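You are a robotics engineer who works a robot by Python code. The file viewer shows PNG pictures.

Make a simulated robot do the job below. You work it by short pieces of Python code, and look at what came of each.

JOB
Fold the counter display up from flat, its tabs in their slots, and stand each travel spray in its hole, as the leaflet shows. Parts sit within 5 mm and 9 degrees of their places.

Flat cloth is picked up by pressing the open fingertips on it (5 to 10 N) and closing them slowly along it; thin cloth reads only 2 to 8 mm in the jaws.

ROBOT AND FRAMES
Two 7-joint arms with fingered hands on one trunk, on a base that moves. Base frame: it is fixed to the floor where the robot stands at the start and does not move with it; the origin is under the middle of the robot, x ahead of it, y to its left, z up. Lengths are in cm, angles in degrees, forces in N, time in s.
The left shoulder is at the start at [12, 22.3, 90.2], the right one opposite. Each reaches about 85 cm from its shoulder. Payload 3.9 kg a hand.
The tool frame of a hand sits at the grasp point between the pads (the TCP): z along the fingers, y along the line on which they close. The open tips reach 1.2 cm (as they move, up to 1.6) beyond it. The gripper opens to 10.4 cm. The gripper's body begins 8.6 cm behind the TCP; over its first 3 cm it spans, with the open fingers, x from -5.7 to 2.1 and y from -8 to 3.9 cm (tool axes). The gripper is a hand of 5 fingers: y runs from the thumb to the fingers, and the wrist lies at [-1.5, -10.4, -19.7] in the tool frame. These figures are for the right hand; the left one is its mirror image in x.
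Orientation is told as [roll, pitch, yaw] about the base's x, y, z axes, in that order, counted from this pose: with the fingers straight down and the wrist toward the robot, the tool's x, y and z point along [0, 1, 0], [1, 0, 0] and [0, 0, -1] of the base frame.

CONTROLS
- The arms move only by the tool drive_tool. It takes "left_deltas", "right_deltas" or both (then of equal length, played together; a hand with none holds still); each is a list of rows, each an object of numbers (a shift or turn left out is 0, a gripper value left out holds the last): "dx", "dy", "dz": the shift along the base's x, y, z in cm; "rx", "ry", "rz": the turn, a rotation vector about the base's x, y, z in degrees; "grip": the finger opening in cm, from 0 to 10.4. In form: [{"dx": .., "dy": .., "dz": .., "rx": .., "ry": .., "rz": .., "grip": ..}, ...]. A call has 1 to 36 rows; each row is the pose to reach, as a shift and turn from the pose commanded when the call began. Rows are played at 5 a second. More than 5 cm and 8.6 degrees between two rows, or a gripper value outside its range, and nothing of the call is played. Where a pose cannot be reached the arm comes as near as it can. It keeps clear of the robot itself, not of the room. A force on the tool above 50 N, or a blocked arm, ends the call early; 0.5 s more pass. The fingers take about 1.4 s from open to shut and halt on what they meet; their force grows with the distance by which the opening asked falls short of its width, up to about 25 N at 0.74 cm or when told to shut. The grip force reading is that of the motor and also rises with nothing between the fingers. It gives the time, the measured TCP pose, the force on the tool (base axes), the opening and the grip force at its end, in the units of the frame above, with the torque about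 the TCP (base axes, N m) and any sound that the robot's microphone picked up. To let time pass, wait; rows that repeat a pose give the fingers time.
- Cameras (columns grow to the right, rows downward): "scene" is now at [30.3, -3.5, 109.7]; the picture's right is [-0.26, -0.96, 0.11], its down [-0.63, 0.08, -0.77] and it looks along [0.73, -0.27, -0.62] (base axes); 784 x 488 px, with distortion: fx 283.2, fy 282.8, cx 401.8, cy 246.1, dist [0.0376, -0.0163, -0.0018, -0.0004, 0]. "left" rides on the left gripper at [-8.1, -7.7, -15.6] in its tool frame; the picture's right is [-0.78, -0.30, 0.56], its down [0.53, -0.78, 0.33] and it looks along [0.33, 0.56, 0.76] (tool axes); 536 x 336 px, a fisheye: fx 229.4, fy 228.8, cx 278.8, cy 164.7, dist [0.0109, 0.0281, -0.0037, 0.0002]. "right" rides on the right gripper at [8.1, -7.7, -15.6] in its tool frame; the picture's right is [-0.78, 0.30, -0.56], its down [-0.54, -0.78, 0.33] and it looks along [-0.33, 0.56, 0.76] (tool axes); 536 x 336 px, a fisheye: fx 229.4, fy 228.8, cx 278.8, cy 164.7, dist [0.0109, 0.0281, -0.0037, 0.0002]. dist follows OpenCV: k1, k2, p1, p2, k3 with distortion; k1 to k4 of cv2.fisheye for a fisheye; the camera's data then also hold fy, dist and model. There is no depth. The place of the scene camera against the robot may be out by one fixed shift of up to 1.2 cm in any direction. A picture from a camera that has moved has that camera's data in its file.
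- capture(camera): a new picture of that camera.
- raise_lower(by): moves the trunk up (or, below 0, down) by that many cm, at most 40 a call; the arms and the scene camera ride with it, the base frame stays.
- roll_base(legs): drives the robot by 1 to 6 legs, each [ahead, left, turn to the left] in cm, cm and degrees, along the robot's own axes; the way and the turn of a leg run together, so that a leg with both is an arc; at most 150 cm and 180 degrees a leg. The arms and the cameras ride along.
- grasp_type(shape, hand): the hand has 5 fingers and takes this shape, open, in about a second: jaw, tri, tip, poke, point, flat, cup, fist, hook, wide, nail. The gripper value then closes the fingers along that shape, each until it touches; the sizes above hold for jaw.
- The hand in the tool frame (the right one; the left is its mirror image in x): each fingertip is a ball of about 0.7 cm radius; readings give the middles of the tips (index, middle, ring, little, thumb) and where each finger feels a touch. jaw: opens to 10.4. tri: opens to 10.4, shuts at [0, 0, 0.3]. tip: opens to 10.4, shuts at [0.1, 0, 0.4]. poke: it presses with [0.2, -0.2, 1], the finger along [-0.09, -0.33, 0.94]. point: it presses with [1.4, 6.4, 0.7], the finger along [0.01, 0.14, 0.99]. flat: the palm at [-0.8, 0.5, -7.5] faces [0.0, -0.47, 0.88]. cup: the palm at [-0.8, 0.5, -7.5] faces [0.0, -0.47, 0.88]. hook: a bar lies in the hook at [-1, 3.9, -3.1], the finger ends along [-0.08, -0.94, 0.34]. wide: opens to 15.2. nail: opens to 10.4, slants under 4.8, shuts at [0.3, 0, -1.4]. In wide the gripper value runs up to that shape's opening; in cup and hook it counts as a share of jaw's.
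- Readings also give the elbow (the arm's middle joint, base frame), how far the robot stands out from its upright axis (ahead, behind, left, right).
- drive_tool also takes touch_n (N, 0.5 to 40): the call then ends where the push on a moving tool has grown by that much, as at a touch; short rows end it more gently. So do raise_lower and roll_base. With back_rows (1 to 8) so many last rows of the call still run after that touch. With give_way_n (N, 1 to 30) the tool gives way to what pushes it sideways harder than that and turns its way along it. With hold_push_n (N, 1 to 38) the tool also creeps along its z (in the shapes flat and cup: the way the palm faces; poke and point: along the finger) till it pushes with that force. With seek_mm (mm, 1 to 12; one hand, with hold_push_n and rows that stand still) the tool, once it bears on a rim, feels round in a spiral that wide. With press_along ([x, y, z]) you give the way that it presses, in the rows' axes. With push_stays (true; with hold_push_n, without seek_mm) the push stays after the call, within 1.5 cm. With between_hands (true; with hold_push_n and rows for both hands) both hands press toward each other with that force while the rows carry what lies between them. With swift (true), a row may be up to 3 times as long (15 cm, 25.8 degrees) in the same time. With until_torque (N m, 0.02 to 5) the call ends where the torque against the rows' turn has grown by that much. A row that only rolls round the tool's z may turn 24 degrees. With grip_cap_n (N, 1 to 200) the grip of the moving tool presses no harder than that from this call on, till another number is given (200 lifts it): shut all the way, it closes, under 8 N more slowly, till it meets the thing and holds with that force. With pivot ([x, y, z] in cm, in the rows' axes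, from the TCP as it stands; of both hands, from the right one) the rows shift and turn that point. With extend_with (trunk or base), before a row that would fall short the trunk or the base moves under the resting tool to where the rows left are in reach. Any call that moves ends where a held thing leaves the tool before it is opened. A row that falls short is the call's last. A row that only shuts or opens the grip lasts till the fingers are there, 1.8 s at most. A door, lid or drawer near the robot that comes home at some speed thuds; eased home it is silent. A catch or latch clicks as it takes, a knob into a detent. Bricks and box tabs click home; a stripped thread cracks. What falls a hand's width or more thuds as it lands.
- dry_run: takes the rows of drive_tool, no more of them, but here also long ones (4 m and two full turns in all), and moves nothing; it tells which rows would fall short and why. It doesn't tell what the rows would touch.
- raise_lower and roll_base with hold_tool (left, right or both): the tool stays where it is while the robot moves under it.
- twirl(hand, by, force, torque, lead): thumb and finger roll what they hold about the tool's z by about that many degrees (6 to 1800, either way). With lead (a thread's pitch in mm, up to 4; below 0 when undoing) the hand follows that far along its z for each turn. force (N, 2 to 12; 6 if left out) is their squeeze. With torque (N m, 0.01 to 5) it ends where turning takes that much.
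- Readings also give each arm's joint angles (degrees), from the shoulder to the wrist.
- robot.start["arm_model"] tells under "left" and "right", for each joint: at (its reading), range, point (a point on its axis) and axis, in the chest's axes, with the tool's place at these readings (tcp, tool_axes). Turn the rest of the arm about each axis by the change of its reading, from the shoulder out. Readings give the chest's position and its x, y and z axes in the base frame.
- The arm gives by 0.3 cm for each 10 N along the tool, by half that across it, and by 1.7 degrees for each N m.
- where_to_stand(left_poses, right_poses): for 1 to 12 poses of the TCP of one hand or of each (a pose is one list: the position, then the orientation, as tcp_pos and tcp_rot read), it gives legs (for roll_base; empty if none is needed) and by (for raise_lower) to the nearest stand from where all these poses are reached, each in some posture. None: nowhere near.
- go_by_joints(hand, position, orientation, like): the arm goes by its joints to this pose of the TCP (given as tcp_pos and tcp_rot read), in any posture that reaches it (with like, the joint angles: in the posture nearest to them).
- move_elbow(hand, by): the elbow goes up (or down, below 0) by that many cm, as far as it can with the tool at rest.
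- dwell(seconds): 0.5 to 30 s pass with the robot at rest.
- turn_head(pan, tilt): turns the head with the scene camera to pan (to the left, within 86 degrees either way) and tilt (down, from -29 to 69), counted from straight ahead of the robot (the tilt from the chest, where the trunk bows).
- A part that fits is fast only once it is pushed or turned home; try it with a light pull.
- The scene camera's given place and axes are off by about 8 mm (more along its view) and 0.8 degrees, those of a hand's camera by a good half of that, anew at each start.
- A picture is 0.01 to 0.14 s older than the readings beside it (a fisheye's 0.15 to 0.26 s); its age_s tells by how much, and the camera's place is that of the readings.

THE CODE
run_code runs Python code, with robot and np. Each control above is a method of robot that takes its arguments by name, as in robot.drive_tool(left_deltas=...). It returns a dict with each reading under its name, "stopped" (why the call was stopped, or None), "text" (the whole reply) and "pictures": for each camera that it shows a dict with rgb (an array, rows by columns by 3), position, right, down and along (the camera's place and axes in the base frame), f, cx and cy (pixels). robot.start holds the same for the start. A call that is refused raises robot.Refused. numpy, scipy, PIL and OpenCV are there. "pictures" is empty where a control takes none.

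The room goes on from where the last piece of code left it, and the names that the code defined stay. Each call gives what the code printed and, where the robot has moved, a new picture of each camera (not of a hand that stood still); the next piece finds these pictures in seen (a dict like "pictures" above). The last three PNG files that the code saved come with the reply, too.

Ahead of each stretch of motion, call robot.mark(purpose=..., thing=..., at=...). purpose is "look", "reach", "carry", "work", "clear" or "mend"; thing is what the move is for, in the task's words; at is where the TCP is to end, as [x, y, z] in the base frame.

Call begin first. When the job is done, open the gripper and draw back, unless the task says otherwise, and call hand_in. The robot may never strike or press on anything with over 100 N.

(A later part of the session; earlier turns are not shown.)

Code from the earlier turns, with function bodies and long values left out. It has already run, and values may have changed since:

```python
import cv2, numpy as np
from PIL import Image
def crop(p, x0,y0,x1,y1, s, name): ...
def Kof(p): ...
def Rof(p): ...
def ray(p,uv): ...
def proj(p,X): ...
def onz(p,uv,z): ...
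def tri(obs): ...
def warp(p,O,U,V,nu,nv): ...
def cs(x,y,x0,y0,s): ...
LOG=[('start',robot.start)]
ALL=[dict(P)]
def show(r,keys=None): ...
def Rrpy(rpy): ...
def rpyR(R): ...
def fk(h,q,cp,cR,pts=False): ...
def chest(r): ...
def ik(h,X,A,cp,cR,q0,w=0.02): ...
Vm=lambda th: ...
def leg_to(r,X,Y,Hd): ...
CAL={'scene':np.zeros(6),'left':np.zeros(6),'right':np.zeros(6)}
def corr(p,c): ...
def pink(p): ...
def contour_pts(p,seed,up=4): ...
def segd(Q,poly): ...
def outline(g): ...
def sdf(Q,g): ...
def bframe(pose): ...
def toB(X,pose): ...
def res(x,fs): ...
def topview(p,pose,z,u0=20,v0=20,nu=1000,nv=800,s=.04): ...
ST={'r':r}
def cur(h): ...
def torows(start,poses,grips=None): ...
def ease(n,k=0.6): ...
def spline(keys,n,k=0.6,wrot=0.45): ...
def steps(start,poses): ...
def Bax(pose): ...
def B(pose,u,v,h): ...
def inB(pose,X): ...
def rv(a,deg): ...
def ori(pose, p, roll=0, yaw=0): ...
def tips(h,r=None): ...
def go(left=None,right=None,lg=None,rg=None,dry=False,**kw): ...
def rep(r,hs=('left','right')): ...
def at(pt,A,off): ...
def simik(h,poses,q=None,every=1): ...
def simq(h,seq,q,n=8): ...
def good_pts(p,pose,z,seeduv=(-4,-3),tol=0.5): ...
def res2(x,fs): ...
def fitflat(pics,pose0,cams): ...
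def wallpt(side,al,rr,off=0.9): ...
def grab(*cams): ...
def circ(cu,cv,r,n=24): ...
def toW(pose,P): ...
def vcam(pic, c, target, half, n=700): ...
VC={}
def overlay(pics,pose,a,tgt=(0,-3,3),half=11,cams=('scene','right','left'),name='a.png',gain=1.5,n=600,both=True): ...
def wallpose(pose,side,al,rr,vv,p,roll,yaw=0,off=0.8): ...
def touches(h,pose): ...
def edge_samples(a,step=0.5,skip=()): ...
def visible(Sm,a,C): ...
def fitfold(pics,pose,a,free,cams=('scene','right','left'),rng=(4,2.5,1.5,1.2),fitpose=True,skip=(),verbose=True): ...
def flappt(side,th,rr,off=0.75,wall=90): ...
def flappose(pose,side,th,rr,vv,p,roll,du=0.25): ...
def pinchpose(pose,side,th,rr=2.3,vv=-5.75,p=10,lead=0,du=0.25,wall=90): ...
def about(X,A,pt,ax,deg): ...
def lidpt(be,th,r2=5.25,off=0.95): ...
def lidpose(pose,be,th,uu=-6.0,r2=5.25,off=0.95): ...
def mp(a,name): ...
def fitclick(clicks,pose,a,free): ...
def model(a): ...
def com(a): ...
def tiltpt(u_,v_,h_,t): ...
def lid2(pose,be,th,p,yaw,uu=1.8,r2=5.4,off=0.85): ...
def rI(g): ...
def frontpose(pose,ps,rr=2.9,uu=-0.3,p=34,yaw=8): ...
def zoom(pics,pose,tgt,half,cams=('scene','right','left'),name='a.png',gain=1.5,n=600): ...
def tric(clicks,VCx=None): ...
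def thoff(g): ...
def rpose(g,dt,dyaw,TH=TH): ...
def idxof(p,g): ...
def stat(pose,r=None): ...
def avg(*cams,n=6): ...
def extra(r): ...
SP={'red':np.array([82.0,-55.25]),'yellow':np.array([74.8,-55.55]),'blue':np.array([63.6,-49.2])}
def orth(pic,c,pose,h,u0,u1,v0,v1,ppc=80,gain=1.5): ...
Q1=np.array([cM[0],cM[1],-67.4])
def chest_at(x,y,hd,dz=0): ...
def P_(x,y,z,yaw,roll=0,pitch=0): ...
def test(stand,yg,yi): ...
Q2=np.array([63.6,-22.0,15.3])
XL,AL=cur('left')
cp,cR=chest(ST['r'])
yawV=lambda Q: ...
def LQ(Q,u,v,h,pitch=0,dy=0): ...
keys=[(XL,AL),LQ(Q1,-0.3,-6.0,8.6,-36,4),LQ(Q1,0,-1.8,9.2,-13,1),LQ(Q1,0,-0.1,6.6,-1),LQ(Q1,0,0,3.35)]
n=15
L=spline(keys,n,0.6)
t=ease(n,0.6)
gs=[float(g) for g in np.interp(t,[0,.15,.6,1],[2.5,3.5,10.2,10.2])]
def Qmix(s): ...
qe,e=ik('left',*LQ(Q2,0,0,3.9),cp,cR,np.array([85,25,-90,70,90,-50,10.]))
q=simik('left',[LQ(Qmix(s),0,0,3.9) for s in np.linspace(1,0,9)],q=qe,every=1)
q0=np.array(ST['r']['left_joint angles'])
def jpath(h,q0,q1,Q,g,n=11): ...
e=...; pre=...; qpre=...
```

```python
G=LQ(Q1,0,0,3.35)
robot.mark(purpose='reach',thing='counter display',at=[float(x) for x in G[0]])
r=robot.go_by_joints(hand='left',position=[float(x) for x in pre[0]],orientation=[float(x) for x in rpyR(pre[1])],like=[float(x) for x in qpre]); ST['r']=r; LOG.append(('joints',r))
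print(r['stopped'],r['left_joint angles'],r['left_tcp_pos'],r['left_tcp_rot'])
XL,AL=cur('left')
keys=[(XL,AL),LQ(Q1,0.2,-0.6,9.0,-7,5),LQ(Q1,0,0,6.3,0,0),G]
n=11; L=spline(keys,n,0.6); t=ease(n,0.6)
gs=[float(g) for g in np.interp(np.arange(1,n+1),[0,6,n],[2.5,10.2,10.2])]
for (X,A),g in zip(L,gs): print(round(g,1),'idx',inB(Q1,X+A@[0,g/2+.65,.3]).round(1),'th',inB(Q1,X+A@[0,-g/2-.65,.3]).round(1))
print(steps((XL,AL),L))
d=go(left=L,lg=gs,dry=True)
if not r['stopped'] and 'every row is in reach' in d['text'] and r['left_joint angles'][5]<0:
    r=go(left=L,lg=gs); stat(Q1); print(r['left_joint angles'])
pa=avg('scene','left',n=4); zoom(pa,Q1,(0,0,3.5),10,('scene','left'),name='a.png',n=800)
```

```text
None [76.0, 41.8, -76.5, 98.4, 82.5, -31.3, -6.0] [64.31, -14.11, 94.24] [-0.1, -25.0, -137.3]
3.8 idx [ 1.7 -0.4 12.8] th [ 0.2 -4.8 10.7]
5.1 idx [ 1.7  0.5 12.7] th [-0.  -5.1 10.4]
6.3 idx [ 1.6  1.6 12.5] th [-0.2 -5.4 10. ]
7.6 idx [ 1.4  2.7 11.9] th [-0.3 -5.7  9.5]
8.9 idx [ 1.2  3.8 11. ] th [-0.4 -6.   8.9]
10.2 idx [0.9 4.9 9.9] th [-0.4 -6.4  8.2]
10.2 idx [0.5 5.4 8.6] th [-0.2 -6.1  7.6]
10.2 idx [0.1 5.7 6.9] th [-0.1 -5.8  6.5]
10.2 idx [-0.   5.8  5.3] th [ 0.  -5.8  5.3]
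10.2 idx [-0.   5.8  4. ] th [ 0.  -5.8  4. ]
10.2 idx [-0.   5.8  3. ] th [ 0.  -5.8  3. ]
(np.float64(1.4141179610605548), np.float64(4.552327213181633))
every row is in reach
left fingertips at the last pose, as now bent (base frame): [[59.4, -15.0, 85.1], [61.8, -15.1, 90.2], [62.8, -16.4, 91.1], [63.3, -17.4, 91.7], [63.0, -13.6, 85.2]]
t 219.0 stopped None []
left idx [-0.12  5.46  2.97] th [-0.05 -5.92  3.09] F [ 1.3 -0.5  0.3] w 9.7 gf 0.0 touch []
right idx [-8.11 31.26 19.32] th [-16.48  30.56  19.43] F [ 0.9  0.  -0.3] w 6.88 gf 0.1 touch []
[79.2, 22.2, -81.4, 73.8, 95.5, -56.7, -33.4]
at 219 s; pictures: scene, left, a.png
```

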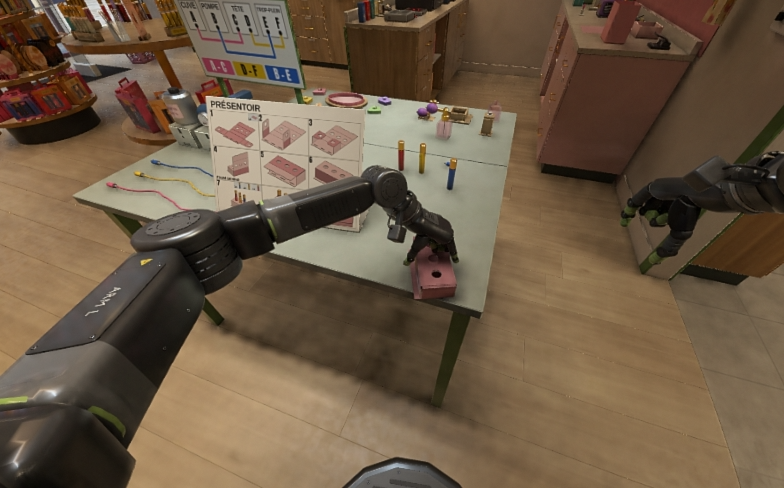

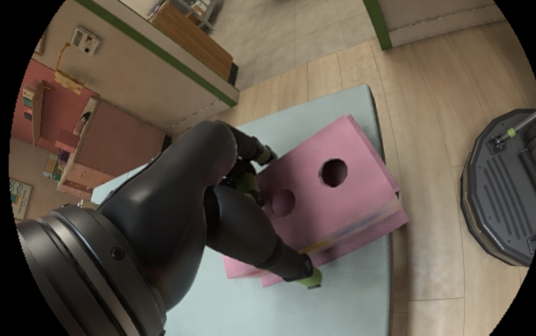

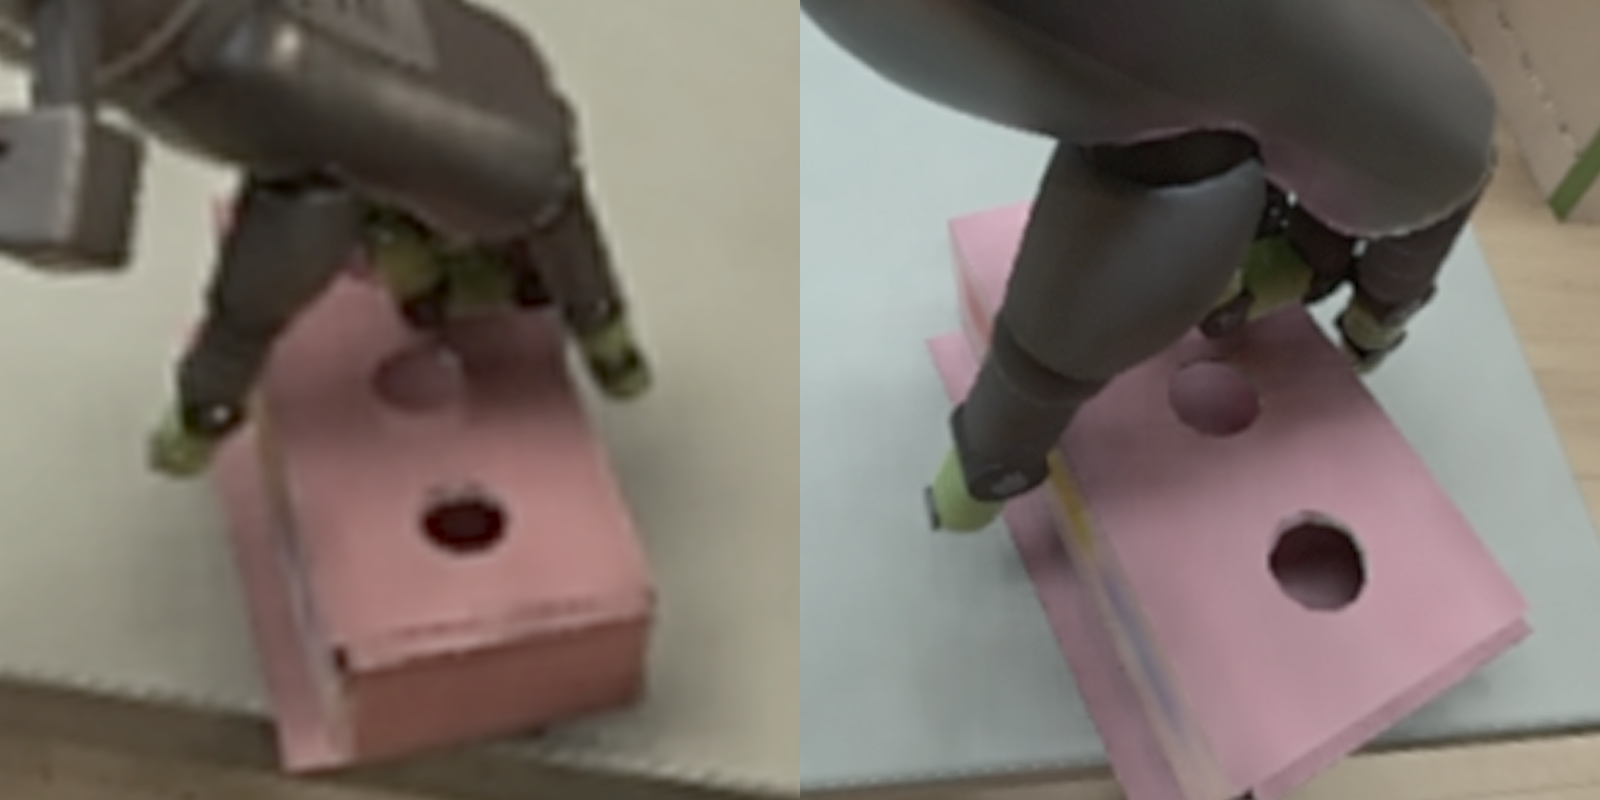

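```python
XL,AL=cur('left')
r=go(left=[(XL,AL)]*4,lg=[8.6,7.4,6.8,6.8],grip_cap_n=5); stat(Q1); extra(r)
ok=sum(t is not None for t in r.get('left_touch',[]))>=2
if ok:
    XL,AL=cur('left'); n=18; t=ease(n,0.7); L=[]
    c1=B(Q1,0,0,0); c2=B(Q2,0,0,0)
    for s_ in t:
        Rz=rv([0,0,1],(Q2[2]-Q1[2])*s_); c=c1+(c2-c1)*min(1,s_*1.25)**0.9
        lift=0.7*min(1,s_/0.12,(1-s_)/0.12)
        L.append((c+Rz@(XL-c1)+[0,0,lift],Rz@AL))
    print(steps((XL,AL),L)); d=go(left=L,dry=True)
    if 'every row is in reach' in d['text']:
        robot.mark(purpose='carry',thing='counter display',at=[float(x) for x in L[-1][0]])
        r=go(left=L); stat(Q2); extra(r); print(r['left_joint angles'])
pa=avg('scene','left','right',n=4); zoom(pa,Q2,(0,0,3.5),10,name='a.png',n=660)
```

```text
t 220.8 stopped None []
left idx [-0.09  4.49  2.77] th [-0.03 -4.62  2.92] F [-0.2 -0.2 -0.1] w 8.85 gf 4.9 touch [[-0.25, 3.88, 4.46], None, None, None, [-0.03, -3.89, 3.1]]
right idx [-8.11 31.27 19.31] th [-16.48  30.57  19.42] F [ 0.4  0.4 -0.7] w 6.88 gf 0.1 touch []
['t: 220.8']
(np.float64(0.7170500503472684), np.float64(6.182647462277091))
every row is in reach
left fingertips at the last pose, as now bent (base frame): [[64.8, -26.4, 85.0], [64.4, -21.5, 91.2], [65.9, -20.8, 91.9], [67.0, -20.5, 92.4], [62.4, -17.6, 85.1]]
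t 224.8 stopped None []
left idx [-0.13  4.34  2.77] th [-0.12 -4.47  2.88] F [-0.5  0.3  0.6] w 7.17 gf 5.0 touch [[-0.16, 3.89, 2.72], None, None, None, [-0.07, -3.86, 2.92]]
right idx [-32.39 -12.09  19.31] th [-32.76 -20.49  19.42] F [ 0.4  0.4 -0.7] w 6.88 gf 0.0 touch []
['t: 224.8']
[84.8, 11.3, -91.5, 70.5, 47.2, -70.0, 72.9]
at 225 s; pictures: scene, left, a.png
```

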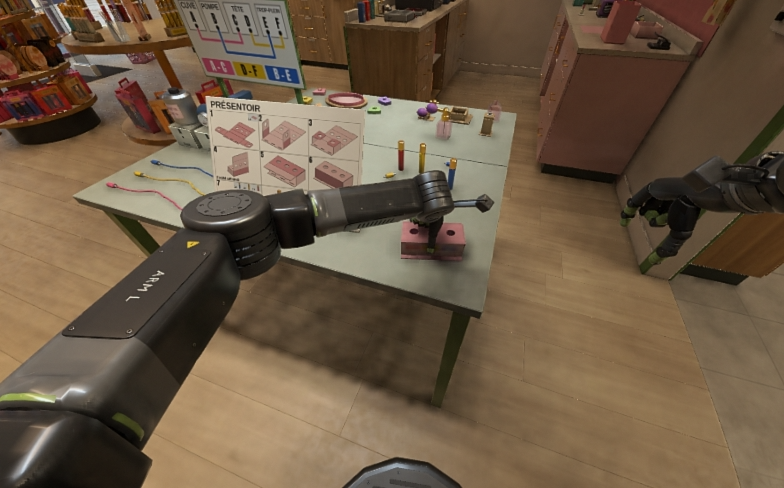

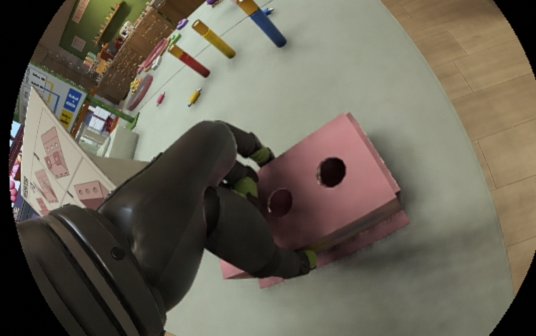

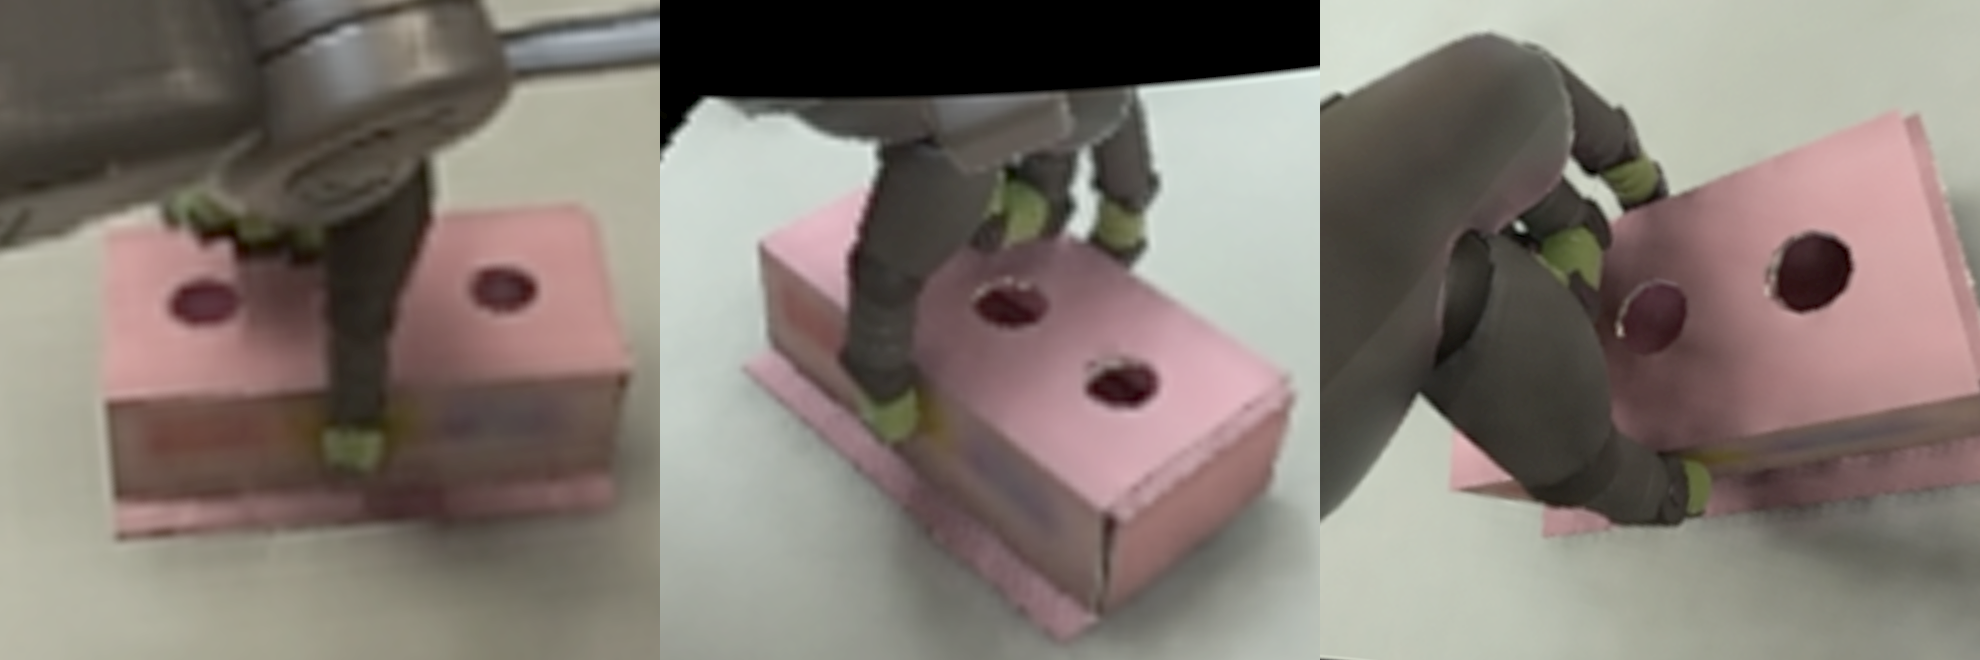

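```python
ALL.append(pa)
XL,AL=cur('left'); cp,cR=chest(ST['r'])
END=P_(88.5,0.5,98,-85,0,-15)
keys=[(XL,AL),(XL+[0,0,3.2],AL),(XL+[1.5,3.5,8.5],rv([0,0,1],-1)@AL),P_(76,-5,96,-80,0,-8),END]
L=[(XL,AL),(XL+[0,0,0.05],AL)]+spline(keys,14,0.7)
gs=[8.8,9.8]+[9.8]*6+[9,8,7,6,5,5,5,5]
print(steps((XL,AL),L)); simik('left',L,every=4)
d=go(left=L,lg=gs,dry=True)
if 'every row is in reach' in d['text']:
    robot.mark(purpose='clear',thing='counter display',at=[float(x) for x in END[0]])
    r=go(left=L,lg=gs); stat(Q2); extra(r)
pa=avg('scene','right','left',n=4); zoom(pa,Q2,(0,0,3.5),10,name='a.png',n=660)
```

```text
(np.float64(4.341177124304103), np.float64(2.2206109511553556))
3 [ 88.  11. -90.  71.  50. -73.  71.] 0.0 [ 83.91   9.48 110.35]
7 [ 92.  30. -88. 102.  50. -82.  77.] 0.0 [ 93.18  14.07 113.26]
11 [ 92.  61. -87. 131.  45. -75.  73.] 0.0 [104.14  28.29 113.46]
15 [ 92.  83. -87. 133.  49. -57.  57.] 0.0 [106.48  40.27 113.82]
every row is in reach
left fingertips at the last pose, as now bent (base frame): [[88.8, -3.7, 98.8], [89.3, 2.3, 103.5], [90.8, 3.0, 104.1], [92.0, 3.2, 104.6], [88.2, 4.8, 96.6]]
t 230.3 stopped None []
left idx [ 29.41 -11.99  16.19] th [ 30.55 -18.2   14.67] F [ 0.2 -1.3 -0.1] w 4.97 gf 0.0 touch []
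right idx [-32.24 -11.95  19.5 ] th [-32.61 -20.34  19.6 ] F [0.2 0.1 0.3] w 6.88 gf 0.1 touch []
['t: 230.3']
at 230 s; pictures: scene, left, a.png
```

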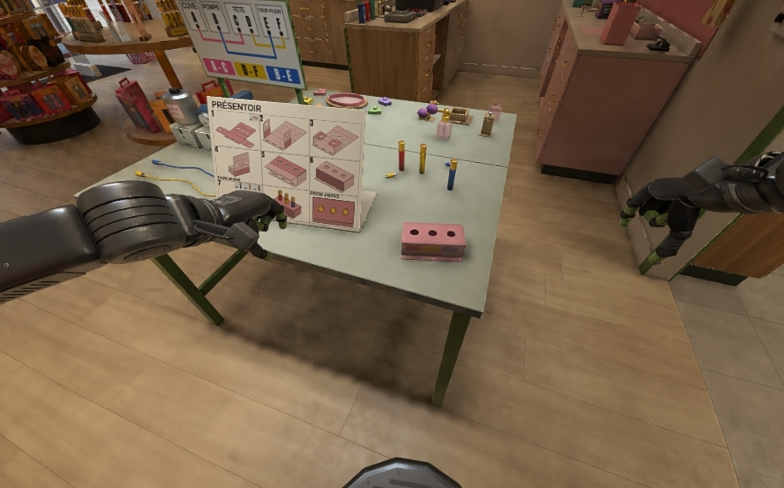

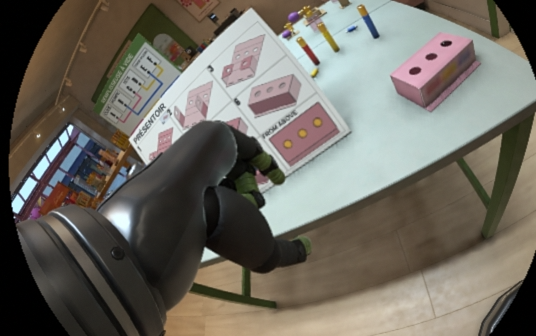

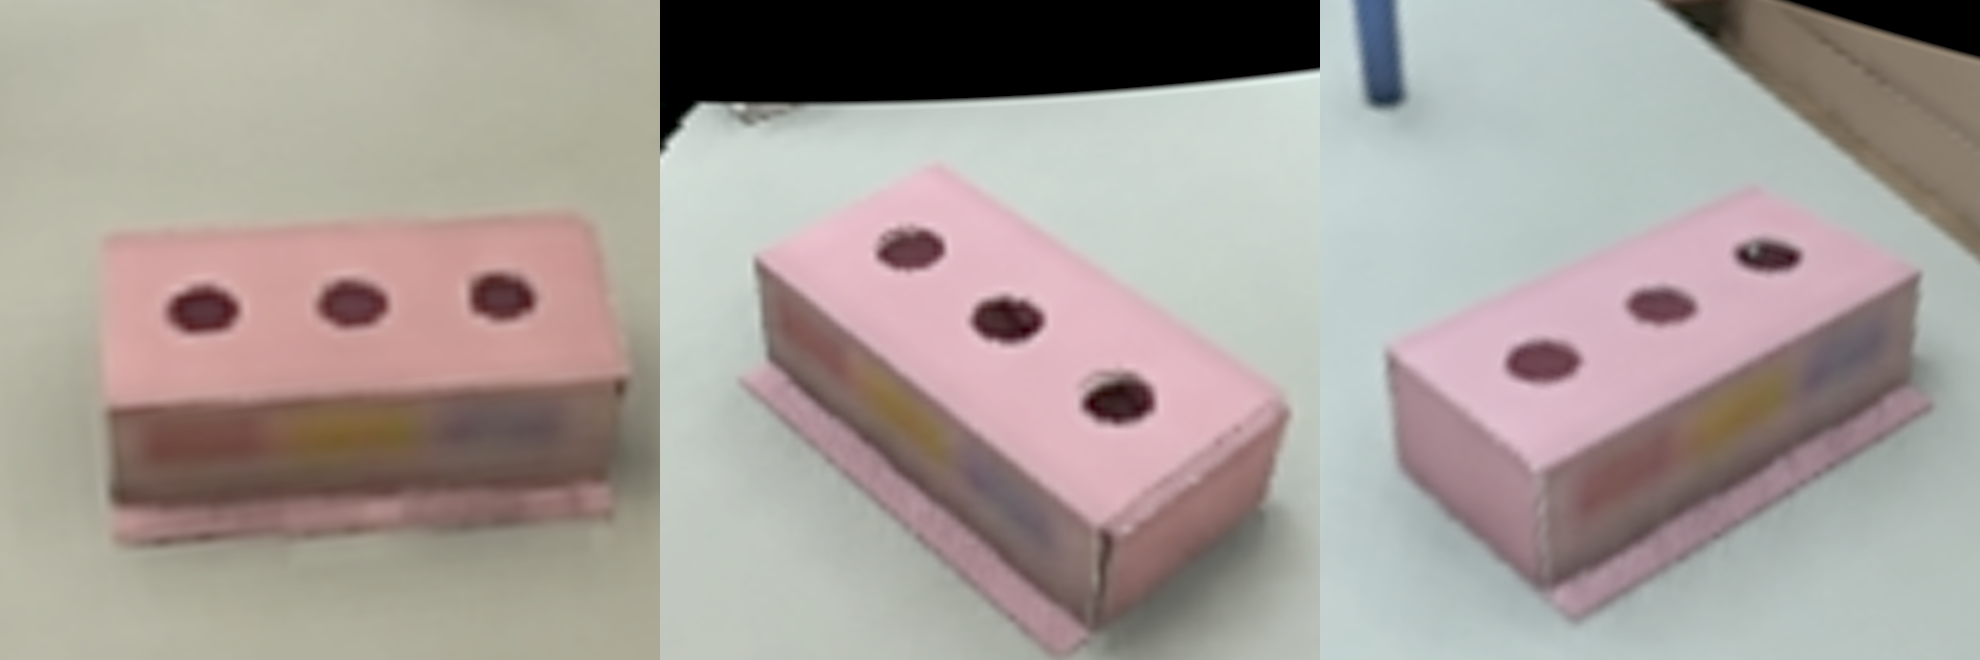

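```python
ALL.append(pa)
for k,v in {'L':[('scene',(204,310)),('right',(910-660,248)),('left',(1543-1320,361))],'M':[('scene',(353,304)),('right',(1007-660,319)),('left',(1662-1320,305))],'R':[('scene',(500,297)),('right',(1118-660,396)),('left',(1768-1320,255))]}.items():
    X,e=tric(v); print(k,X.round(2),inB(Q2,X).round(2),e)
def trip(obs):
    Aq=np.zeros((3,3)); b=np.zeros(3)
    for p,uv in obs:
        d=np.ravel(ray(p,uv)); Pm=np.eye(3)-np.outer(d,d); Aq+=Pm; b+=Pm@p['position']
    return np.linalg.solve(Aq,b)
pS=corr(pa['scene'],CAL['scene']); pL=corr(pa['left'],CAL['left'])
print('leaflet top right',trip([(pS,(365,108)),(pL,(251,8))]),'bottom right',trip([(pS,(359,232)),(pL,(352,134))]))
print('top left on z=107',[np.round(pS['position']+np.ravel(ray(pS,uv))*((z-pS['position'][2])/np.ravel(ray(pS,uv))[2]),1) for uv,z in[((205,96),107),((217,212),82)]])
print(ST['r']['robot x, y, heading'],leg_to(ST['r'],69,22.5,-60))
```

```text
L [ 67.4  -21.22  86.42] [3.87 0.25 4.23] [0.16, 0.06, 0.15]
M [ 63.04 -22.33  86.4 ] [-0.63  0.17  4.21] [0.15, 0.05, 0.13]
R [ 58.7  -23.51  86.36] [-5.12  0.17  4.17] [0.12, 0.05, 0.14]
leaflet top right [ 84.99 -37.02 108.06] bottom right [ 83.07 -21.64  81.02]
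top left on z=107 [array([129.6, -33.1, 107. ]), array([124.8, -16. ,  82. ])]
[50.86, 39.14, -79.6] [21.98728452626479, 11.333682632850195, 19.599999999999994]
at 230 s; pictures: none, as the robot has not moved
```

```python
robot.mark(purpose='reach',thing='red travel spray',at=[82.0,-55.25,90.8])
r=robot.roll_base(legs=[leg_to(ST['r'],70,21.5,-60)]); ST['r']=r; LOG.append(('stand',r)); print(r['stopped'],r['robot x, y, heading']); extra(r)
r=robot.turn_head(pan=-30,tilt=44); ST['r']=r
r=robot.grasp_type(shape='tri',hand='right'); ST['r']=r; rep(r,('right',)); print(r['left_tcp_pos'])
pa=avg('scene','right','left',n=5); ALL.append(pa)
```

```text
None [70.56, 21.56, -59.8]
['t: 232.7']
t 235.0 stopped: None
  right_tcp_pos [66.73, -37.5, 102.2]
  right_tcp_rot [-0.1, -0.1, -52.6]
  right_ft_force [-0.7, -0.1, -0.3]
  right_moment [0.01, -0.01, 0.0]
  right_width 9.39
  right_grip_force 0.1
  right_shape tri
  right_fingertips [[0.88, 5.78, 0.28], [-0.97, 5.11, 0.44], [-2.61, -0.75, -5.66], [-3.61, -0.74, -6.1], [0.01, -5.86, 0.23]]
  right_joint angles [95.9, 71.5, -77.8, 110.7, 75.7, -71.7, 33.6]
  right_elbow [32.08, -18.05, 115.02]
[118.72, -2.65, 97.94]
at 236 s; pictures: scene, right, left
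```

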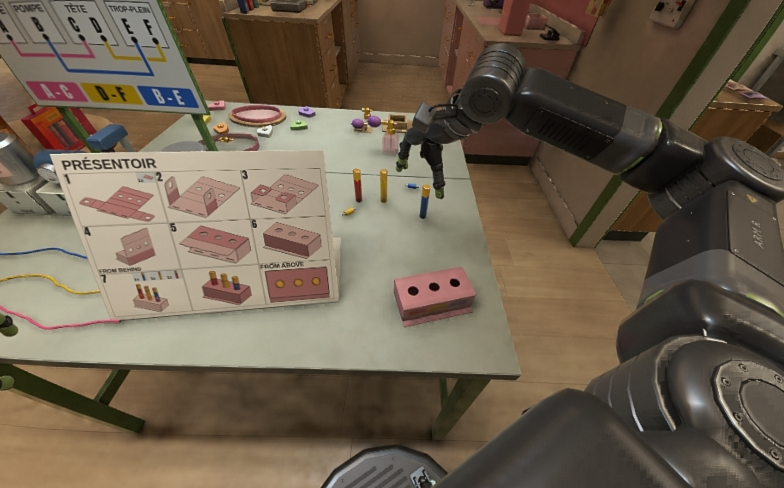

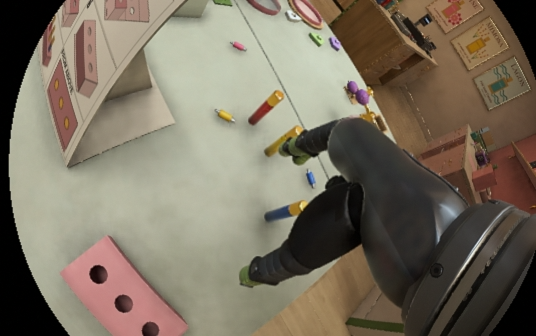

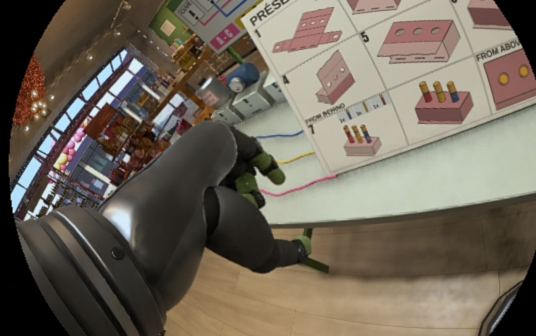

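```python
pb=avg('left','scene',n=10)
# leaflet plane from three corners
BR=np.array([83.1,-21.2,82.05]); BL=np.array([124.8,-16.3,82.05]); TR=np.array([85,-37,108.06])
eu=(BR-BL); Wd=np.linalg.norm(eu); eu/=Wd; ev=TR-BR; ev-=eu*(ev@eu); Hh=np.linalg.norm(ev); ev/=Hh
out=[]
for c in('left','scene'):
    ppc=42; im=warp(corr(pb[c],CAL[c]),BL+ev*20-eu*1,eu/ppc,-ev/ppc,int((Wd+2)*ppc),int(21*ppc)); out.append((255*np.clip(im/255.,0,1)**(1/1.2)).astype(np.uint8))
Image.fromarray(np.vstack(out)).save('a.png')
```

```text
at 240 s; pictures: a.png
```

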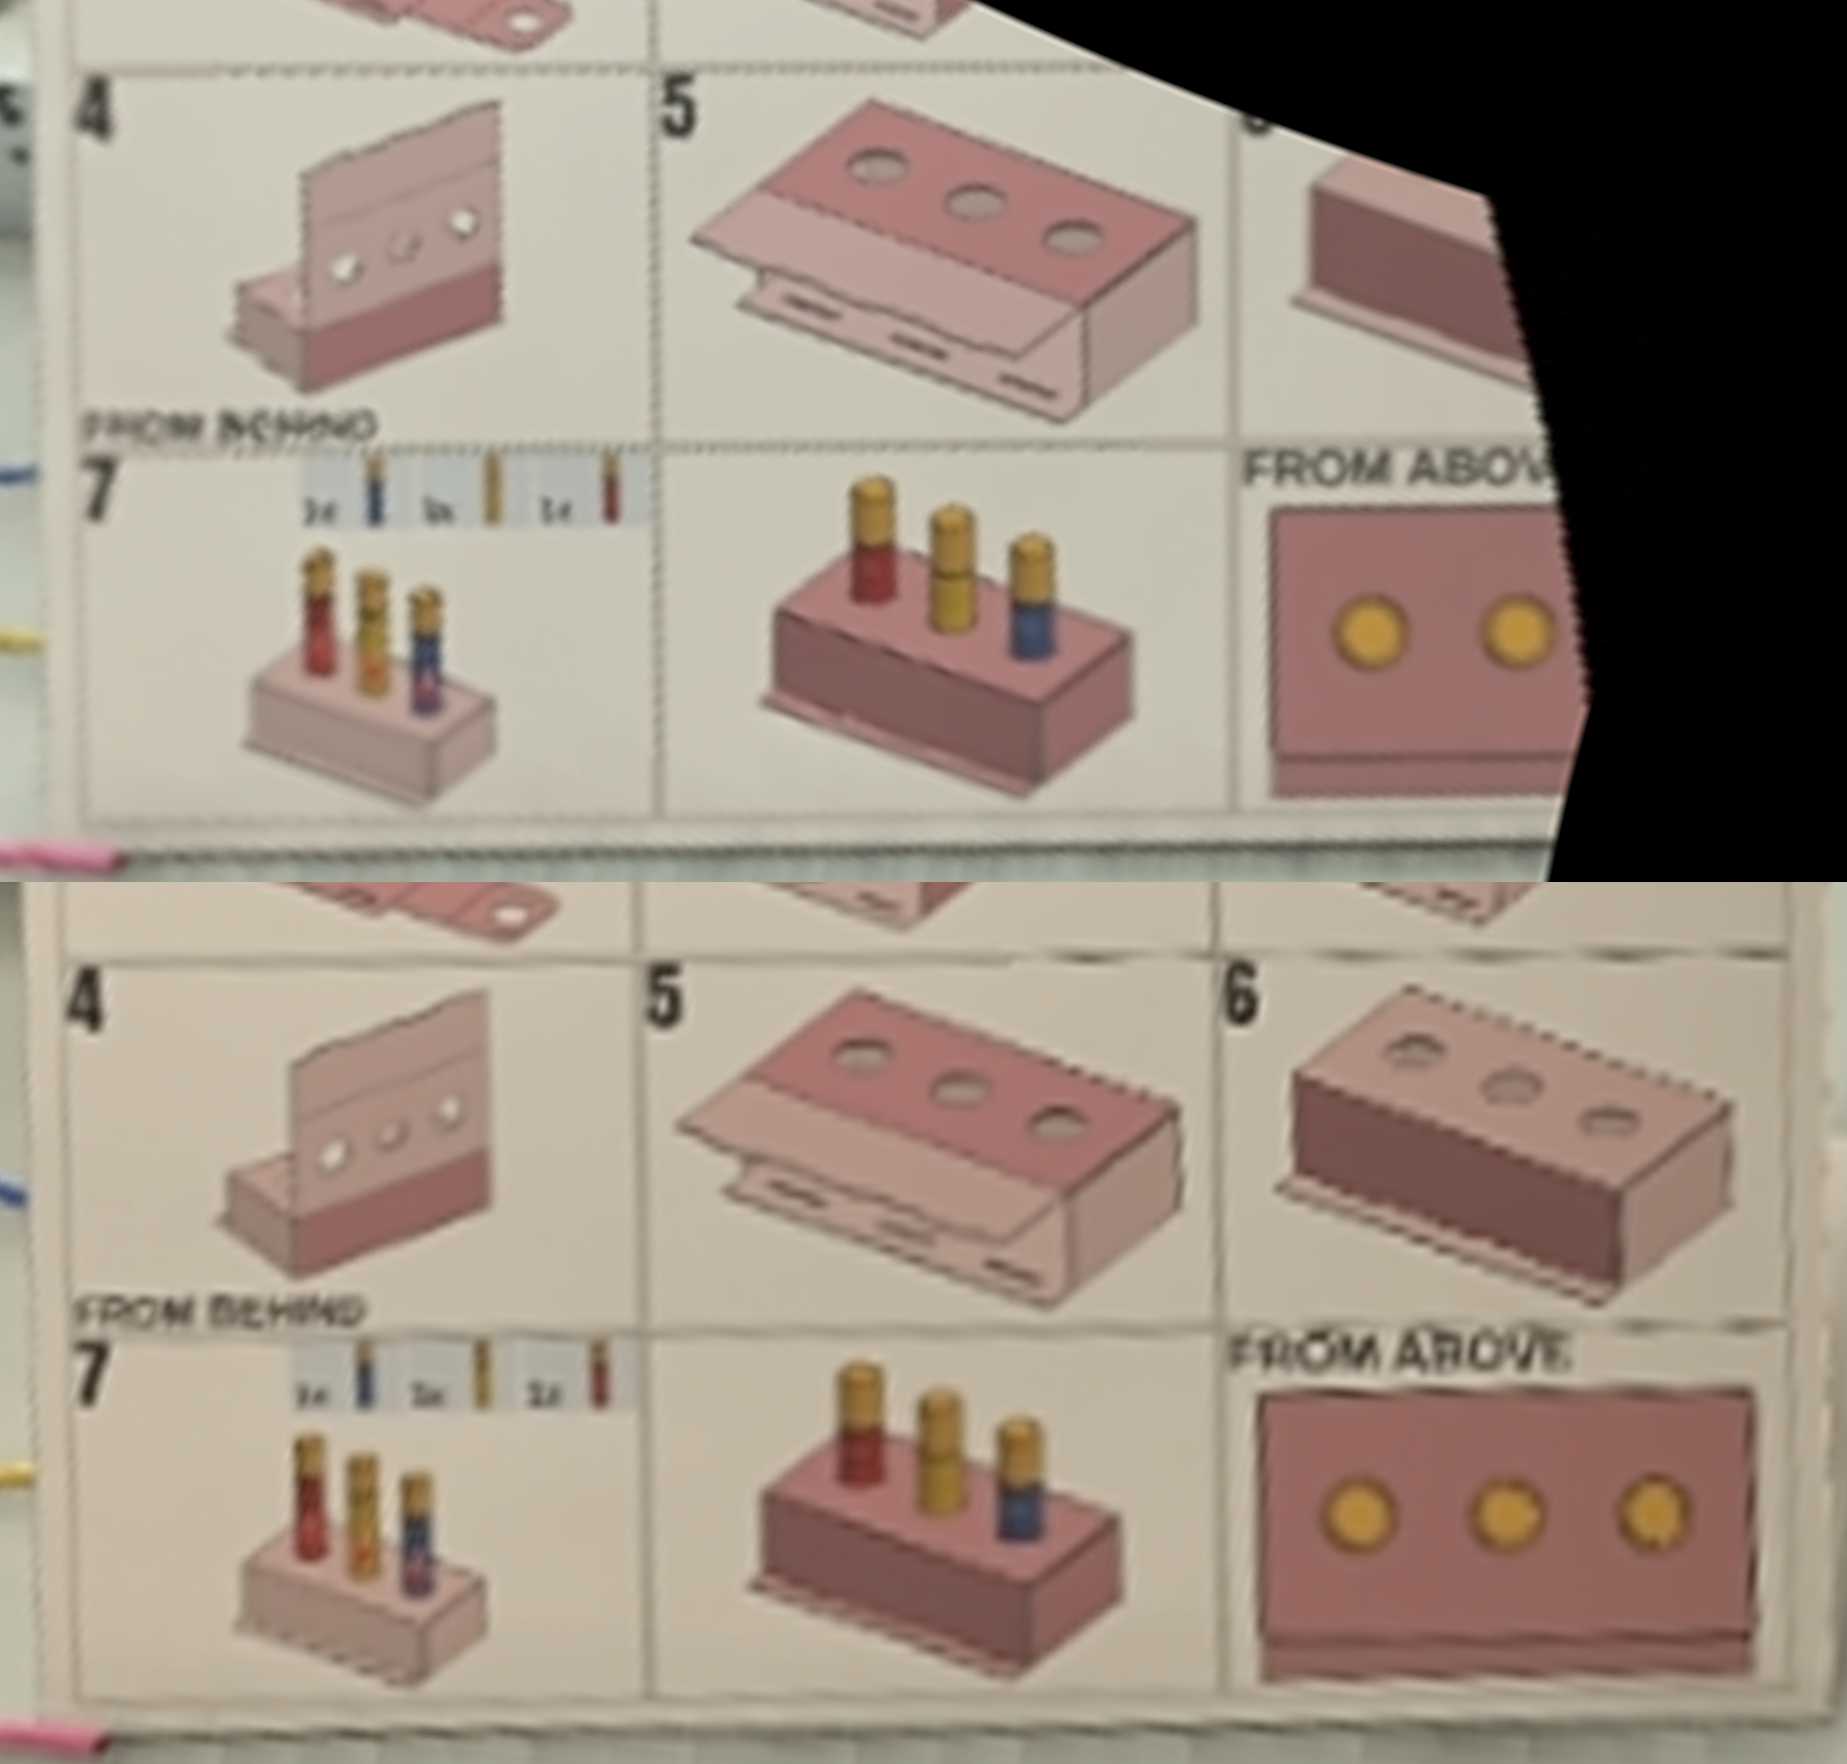

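```python
RS=0.93; HS=9.93; ZTAB=82.05
def cyl_lines(p,Xb,Xt,r_=RS):
    ax=Xt-Xb; ax=ax/np.linalg.norm(ax); e1=np.cross(ax,[1,0,0.]); e1/=np.linalg.norm(e1); e2=np.cross(ax,e1)
    th=np.linspace(0,2*np.pi,41)[:,None]; ring=r_*(np.cos(th)*e1+np.sin(th)*e2)
    d=p['position']-Xb; d=d-ax*(d@ax); D=np.linalg.norm(d); d/=D; s_=np.cross(ax,d); c=r_/D; sn=np.sqrt(1-c*c)
    return [Xb+ring,Xt+ring]+[np.array([Xb,Xt])+r_*(c*d+sg*sn*s_) for sg in(1,-1)]
def view(pic,c,tgt,half,n=600,lines=(),gain=1.5):
    im,pj,un,p=vcam(pic,c,np.array(tgt,float),half,n); VC[c]=(un,p)
    im=(255*np.clip(im/255.,0,1)**(1/gain)).astype(np.uint8)
    for Ln in (lines(p) if callable(lines) else lines): cv2.polylines(im,[np.round(pj(Ln)*16).astype(np.int32)],False,(0,255,255),1,cv2.LINE_AA,4)
    return im
def sprl(k): return lambda p: cyl_lines(p,np.r_[SP[k],ZTAB],np.r_[SP[k],ZTAB+HS])
Image.fromarray(np.vstack([np.hstack([view(pa[c],c,np.r_[SP[k],87],6,600,sprl(k)) for k in SP]) for c in('scene','right')])).save('a.png')
cp,cR=chest(ST['r']); XR,AR=cur('right')
HOV=P_(*SP['red'],94.6,-48)
R=spline([(XR,AR),P_(75,-49.5,100,-50),P_(81,-54.6,96.8,-48),HOV],12,0.7); print(steps((XR,AR),R))
simik('right',R+[P_(*SP['red'],91,-48)],every=4); d=go(right=R+[P_(*SP['red'],91,-48)],dry=True)
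```

```text
(np.float64(2.9405738246527005), np.float64(0.6470381227981727))
3 [ 95.  61. -79.  93.  76. -68.  25.] 0.0 [ 37.55 -21.21 114.74]
7 [ 93.  42. -79.  63.  78. -63.  11.] 0.0 [ 48.02 -24.6  114.08]
11 [ 90.  29. -78.  42.  81. -57.   0.] 0.0 [ 55.05 -24.83 112.46]
every row is in reach
right fingertips at the last pose, as now bent (base frame): [[86.6, -59.1, 90.5], [85.4, -60.3, 90.4], [79.8, -56.5, 96.4], [78.9, -57.2, 96.9], [78.2, -51.0, 90.7]]
at 242 s; pictures: scene, a.png
```

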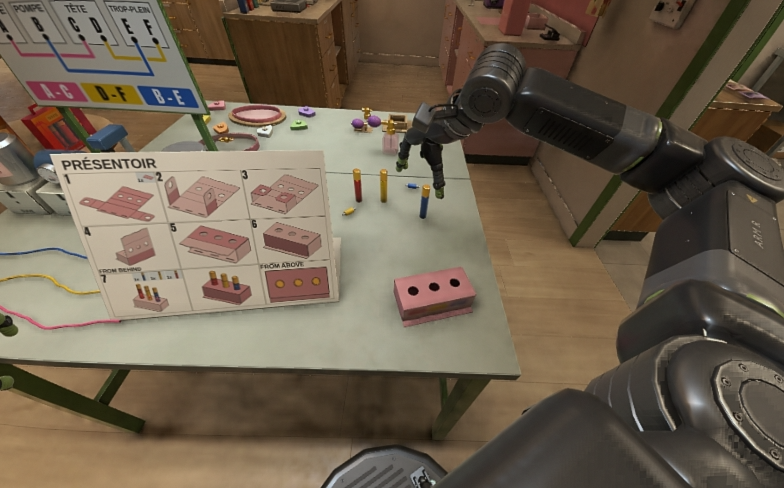

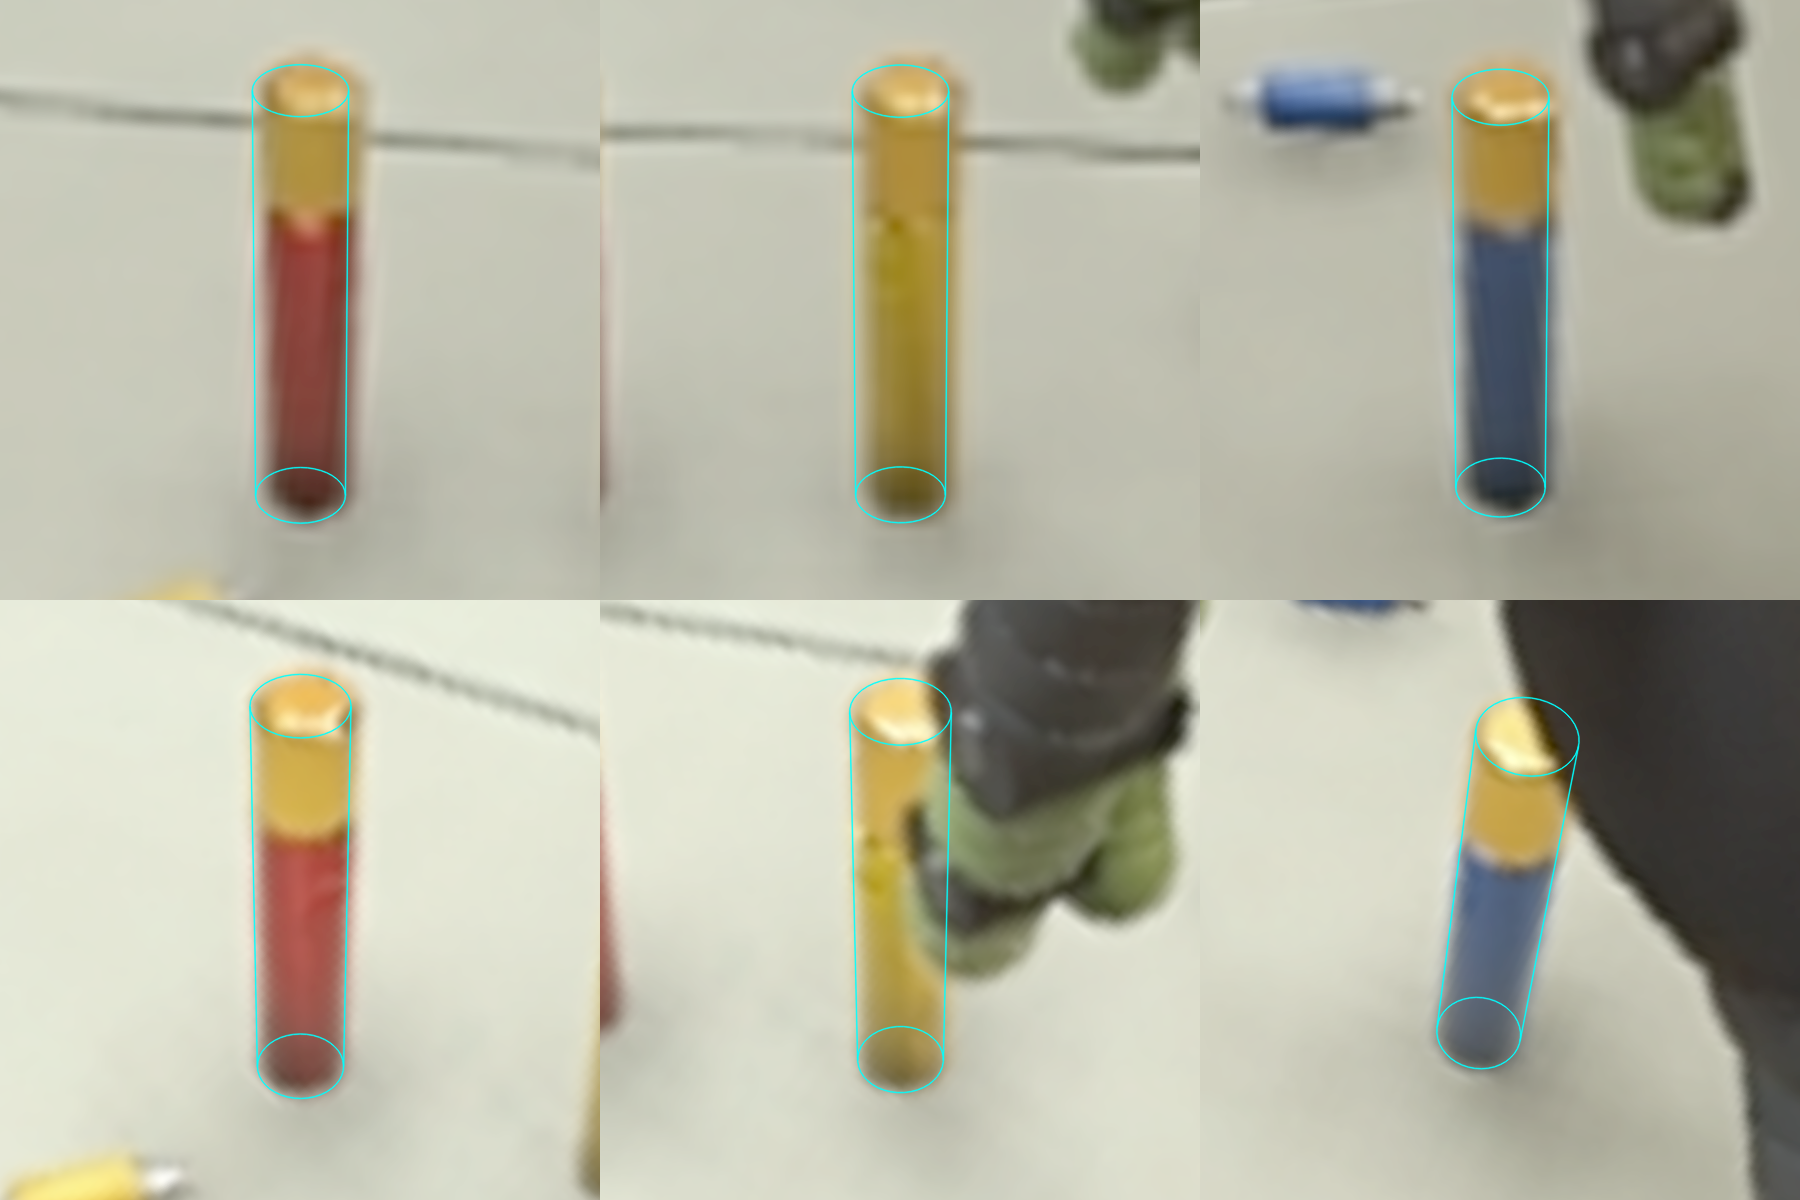

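```python
GO=np.array([-0.045,0.16,0])
def over(xy,z,yaw,off=GO):
    A=Rrpy([0,0,yaw]); X=np.r_[xy,z]-A@np.array([off[0],off[1],0]); return (X,A)
XR,AR=cur('right'); HOV=over(SP['red']+[-0.07,-0.03],94.2,-48)
n=12; R=spline([(XR,AR),P_(75,-49.5,99.5,-50),P_(81,-54.6,96.3,-48),HOV],n,0.7)
gs=[float(g) for g in np.interp(np.arange(1,n+1),[0,9,n],[9.4,4.2,4.2])]
robot.mark(purpose='reach',thing='red travel spray',at=[82.0,-55.25,91.0])
r=go(right=R,rg=gs,grip_cap_n=6); rep(r,('right',))
pa=avg('scene','right',n=4)
def tipl(p): 
    out=[]
    for X in tips('right')[[0,1,4]]:
        d=X-p['position']; d/=np.linalg.norm(d); e1=np.cross(d,[0,0,1.]); e1/=np.linalg.norm(e1); e2=np.cross(d,e1); th=np.linspace(0,2*np.pi,25)[:,None]
        out.append(X+0.65*(np.cos(th)*e1+np.sin(th)*e2))
    return out
Image.fromarray(np.hstack([view(pa[c],c,np.r_[SP['red'],89.5],7,900,lambda p:sprl('red')(p)+tipl(p)) for c in('scene','right')])).save('a.png')
```

```text
t 244.8 stopped: None
>> right joints allow a turn about the tool's z of: [70.0, -20.0]
  right_tcp_pos [82.07, -55.14, 93.99]
  right_tcp_rot [-0.1, 0.1, -48.1]
  right_ft_force [-0.4, -0.1, -0.3]
  right_moment [0.02, -0.01, 0.0]
  right_width 5.18
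  right_grip_force 0.1
  right_shape tri
  right_fingertips [[0.78, 4.38, 0.38], [-0.96, 2.77, 0.44], [-2.54, -0.76, -5.55], [-3.6, -0.84, -6.19], [0.05, -2.91, 0.24]]
  right_joint angles [88.9, 30.0, -76.7, 44.3, 78.1, -57.4, 1.8]
  right_elbow [54.45, -25.03, 112.15]
at 245 s; pictures: scene, right, a.png
```

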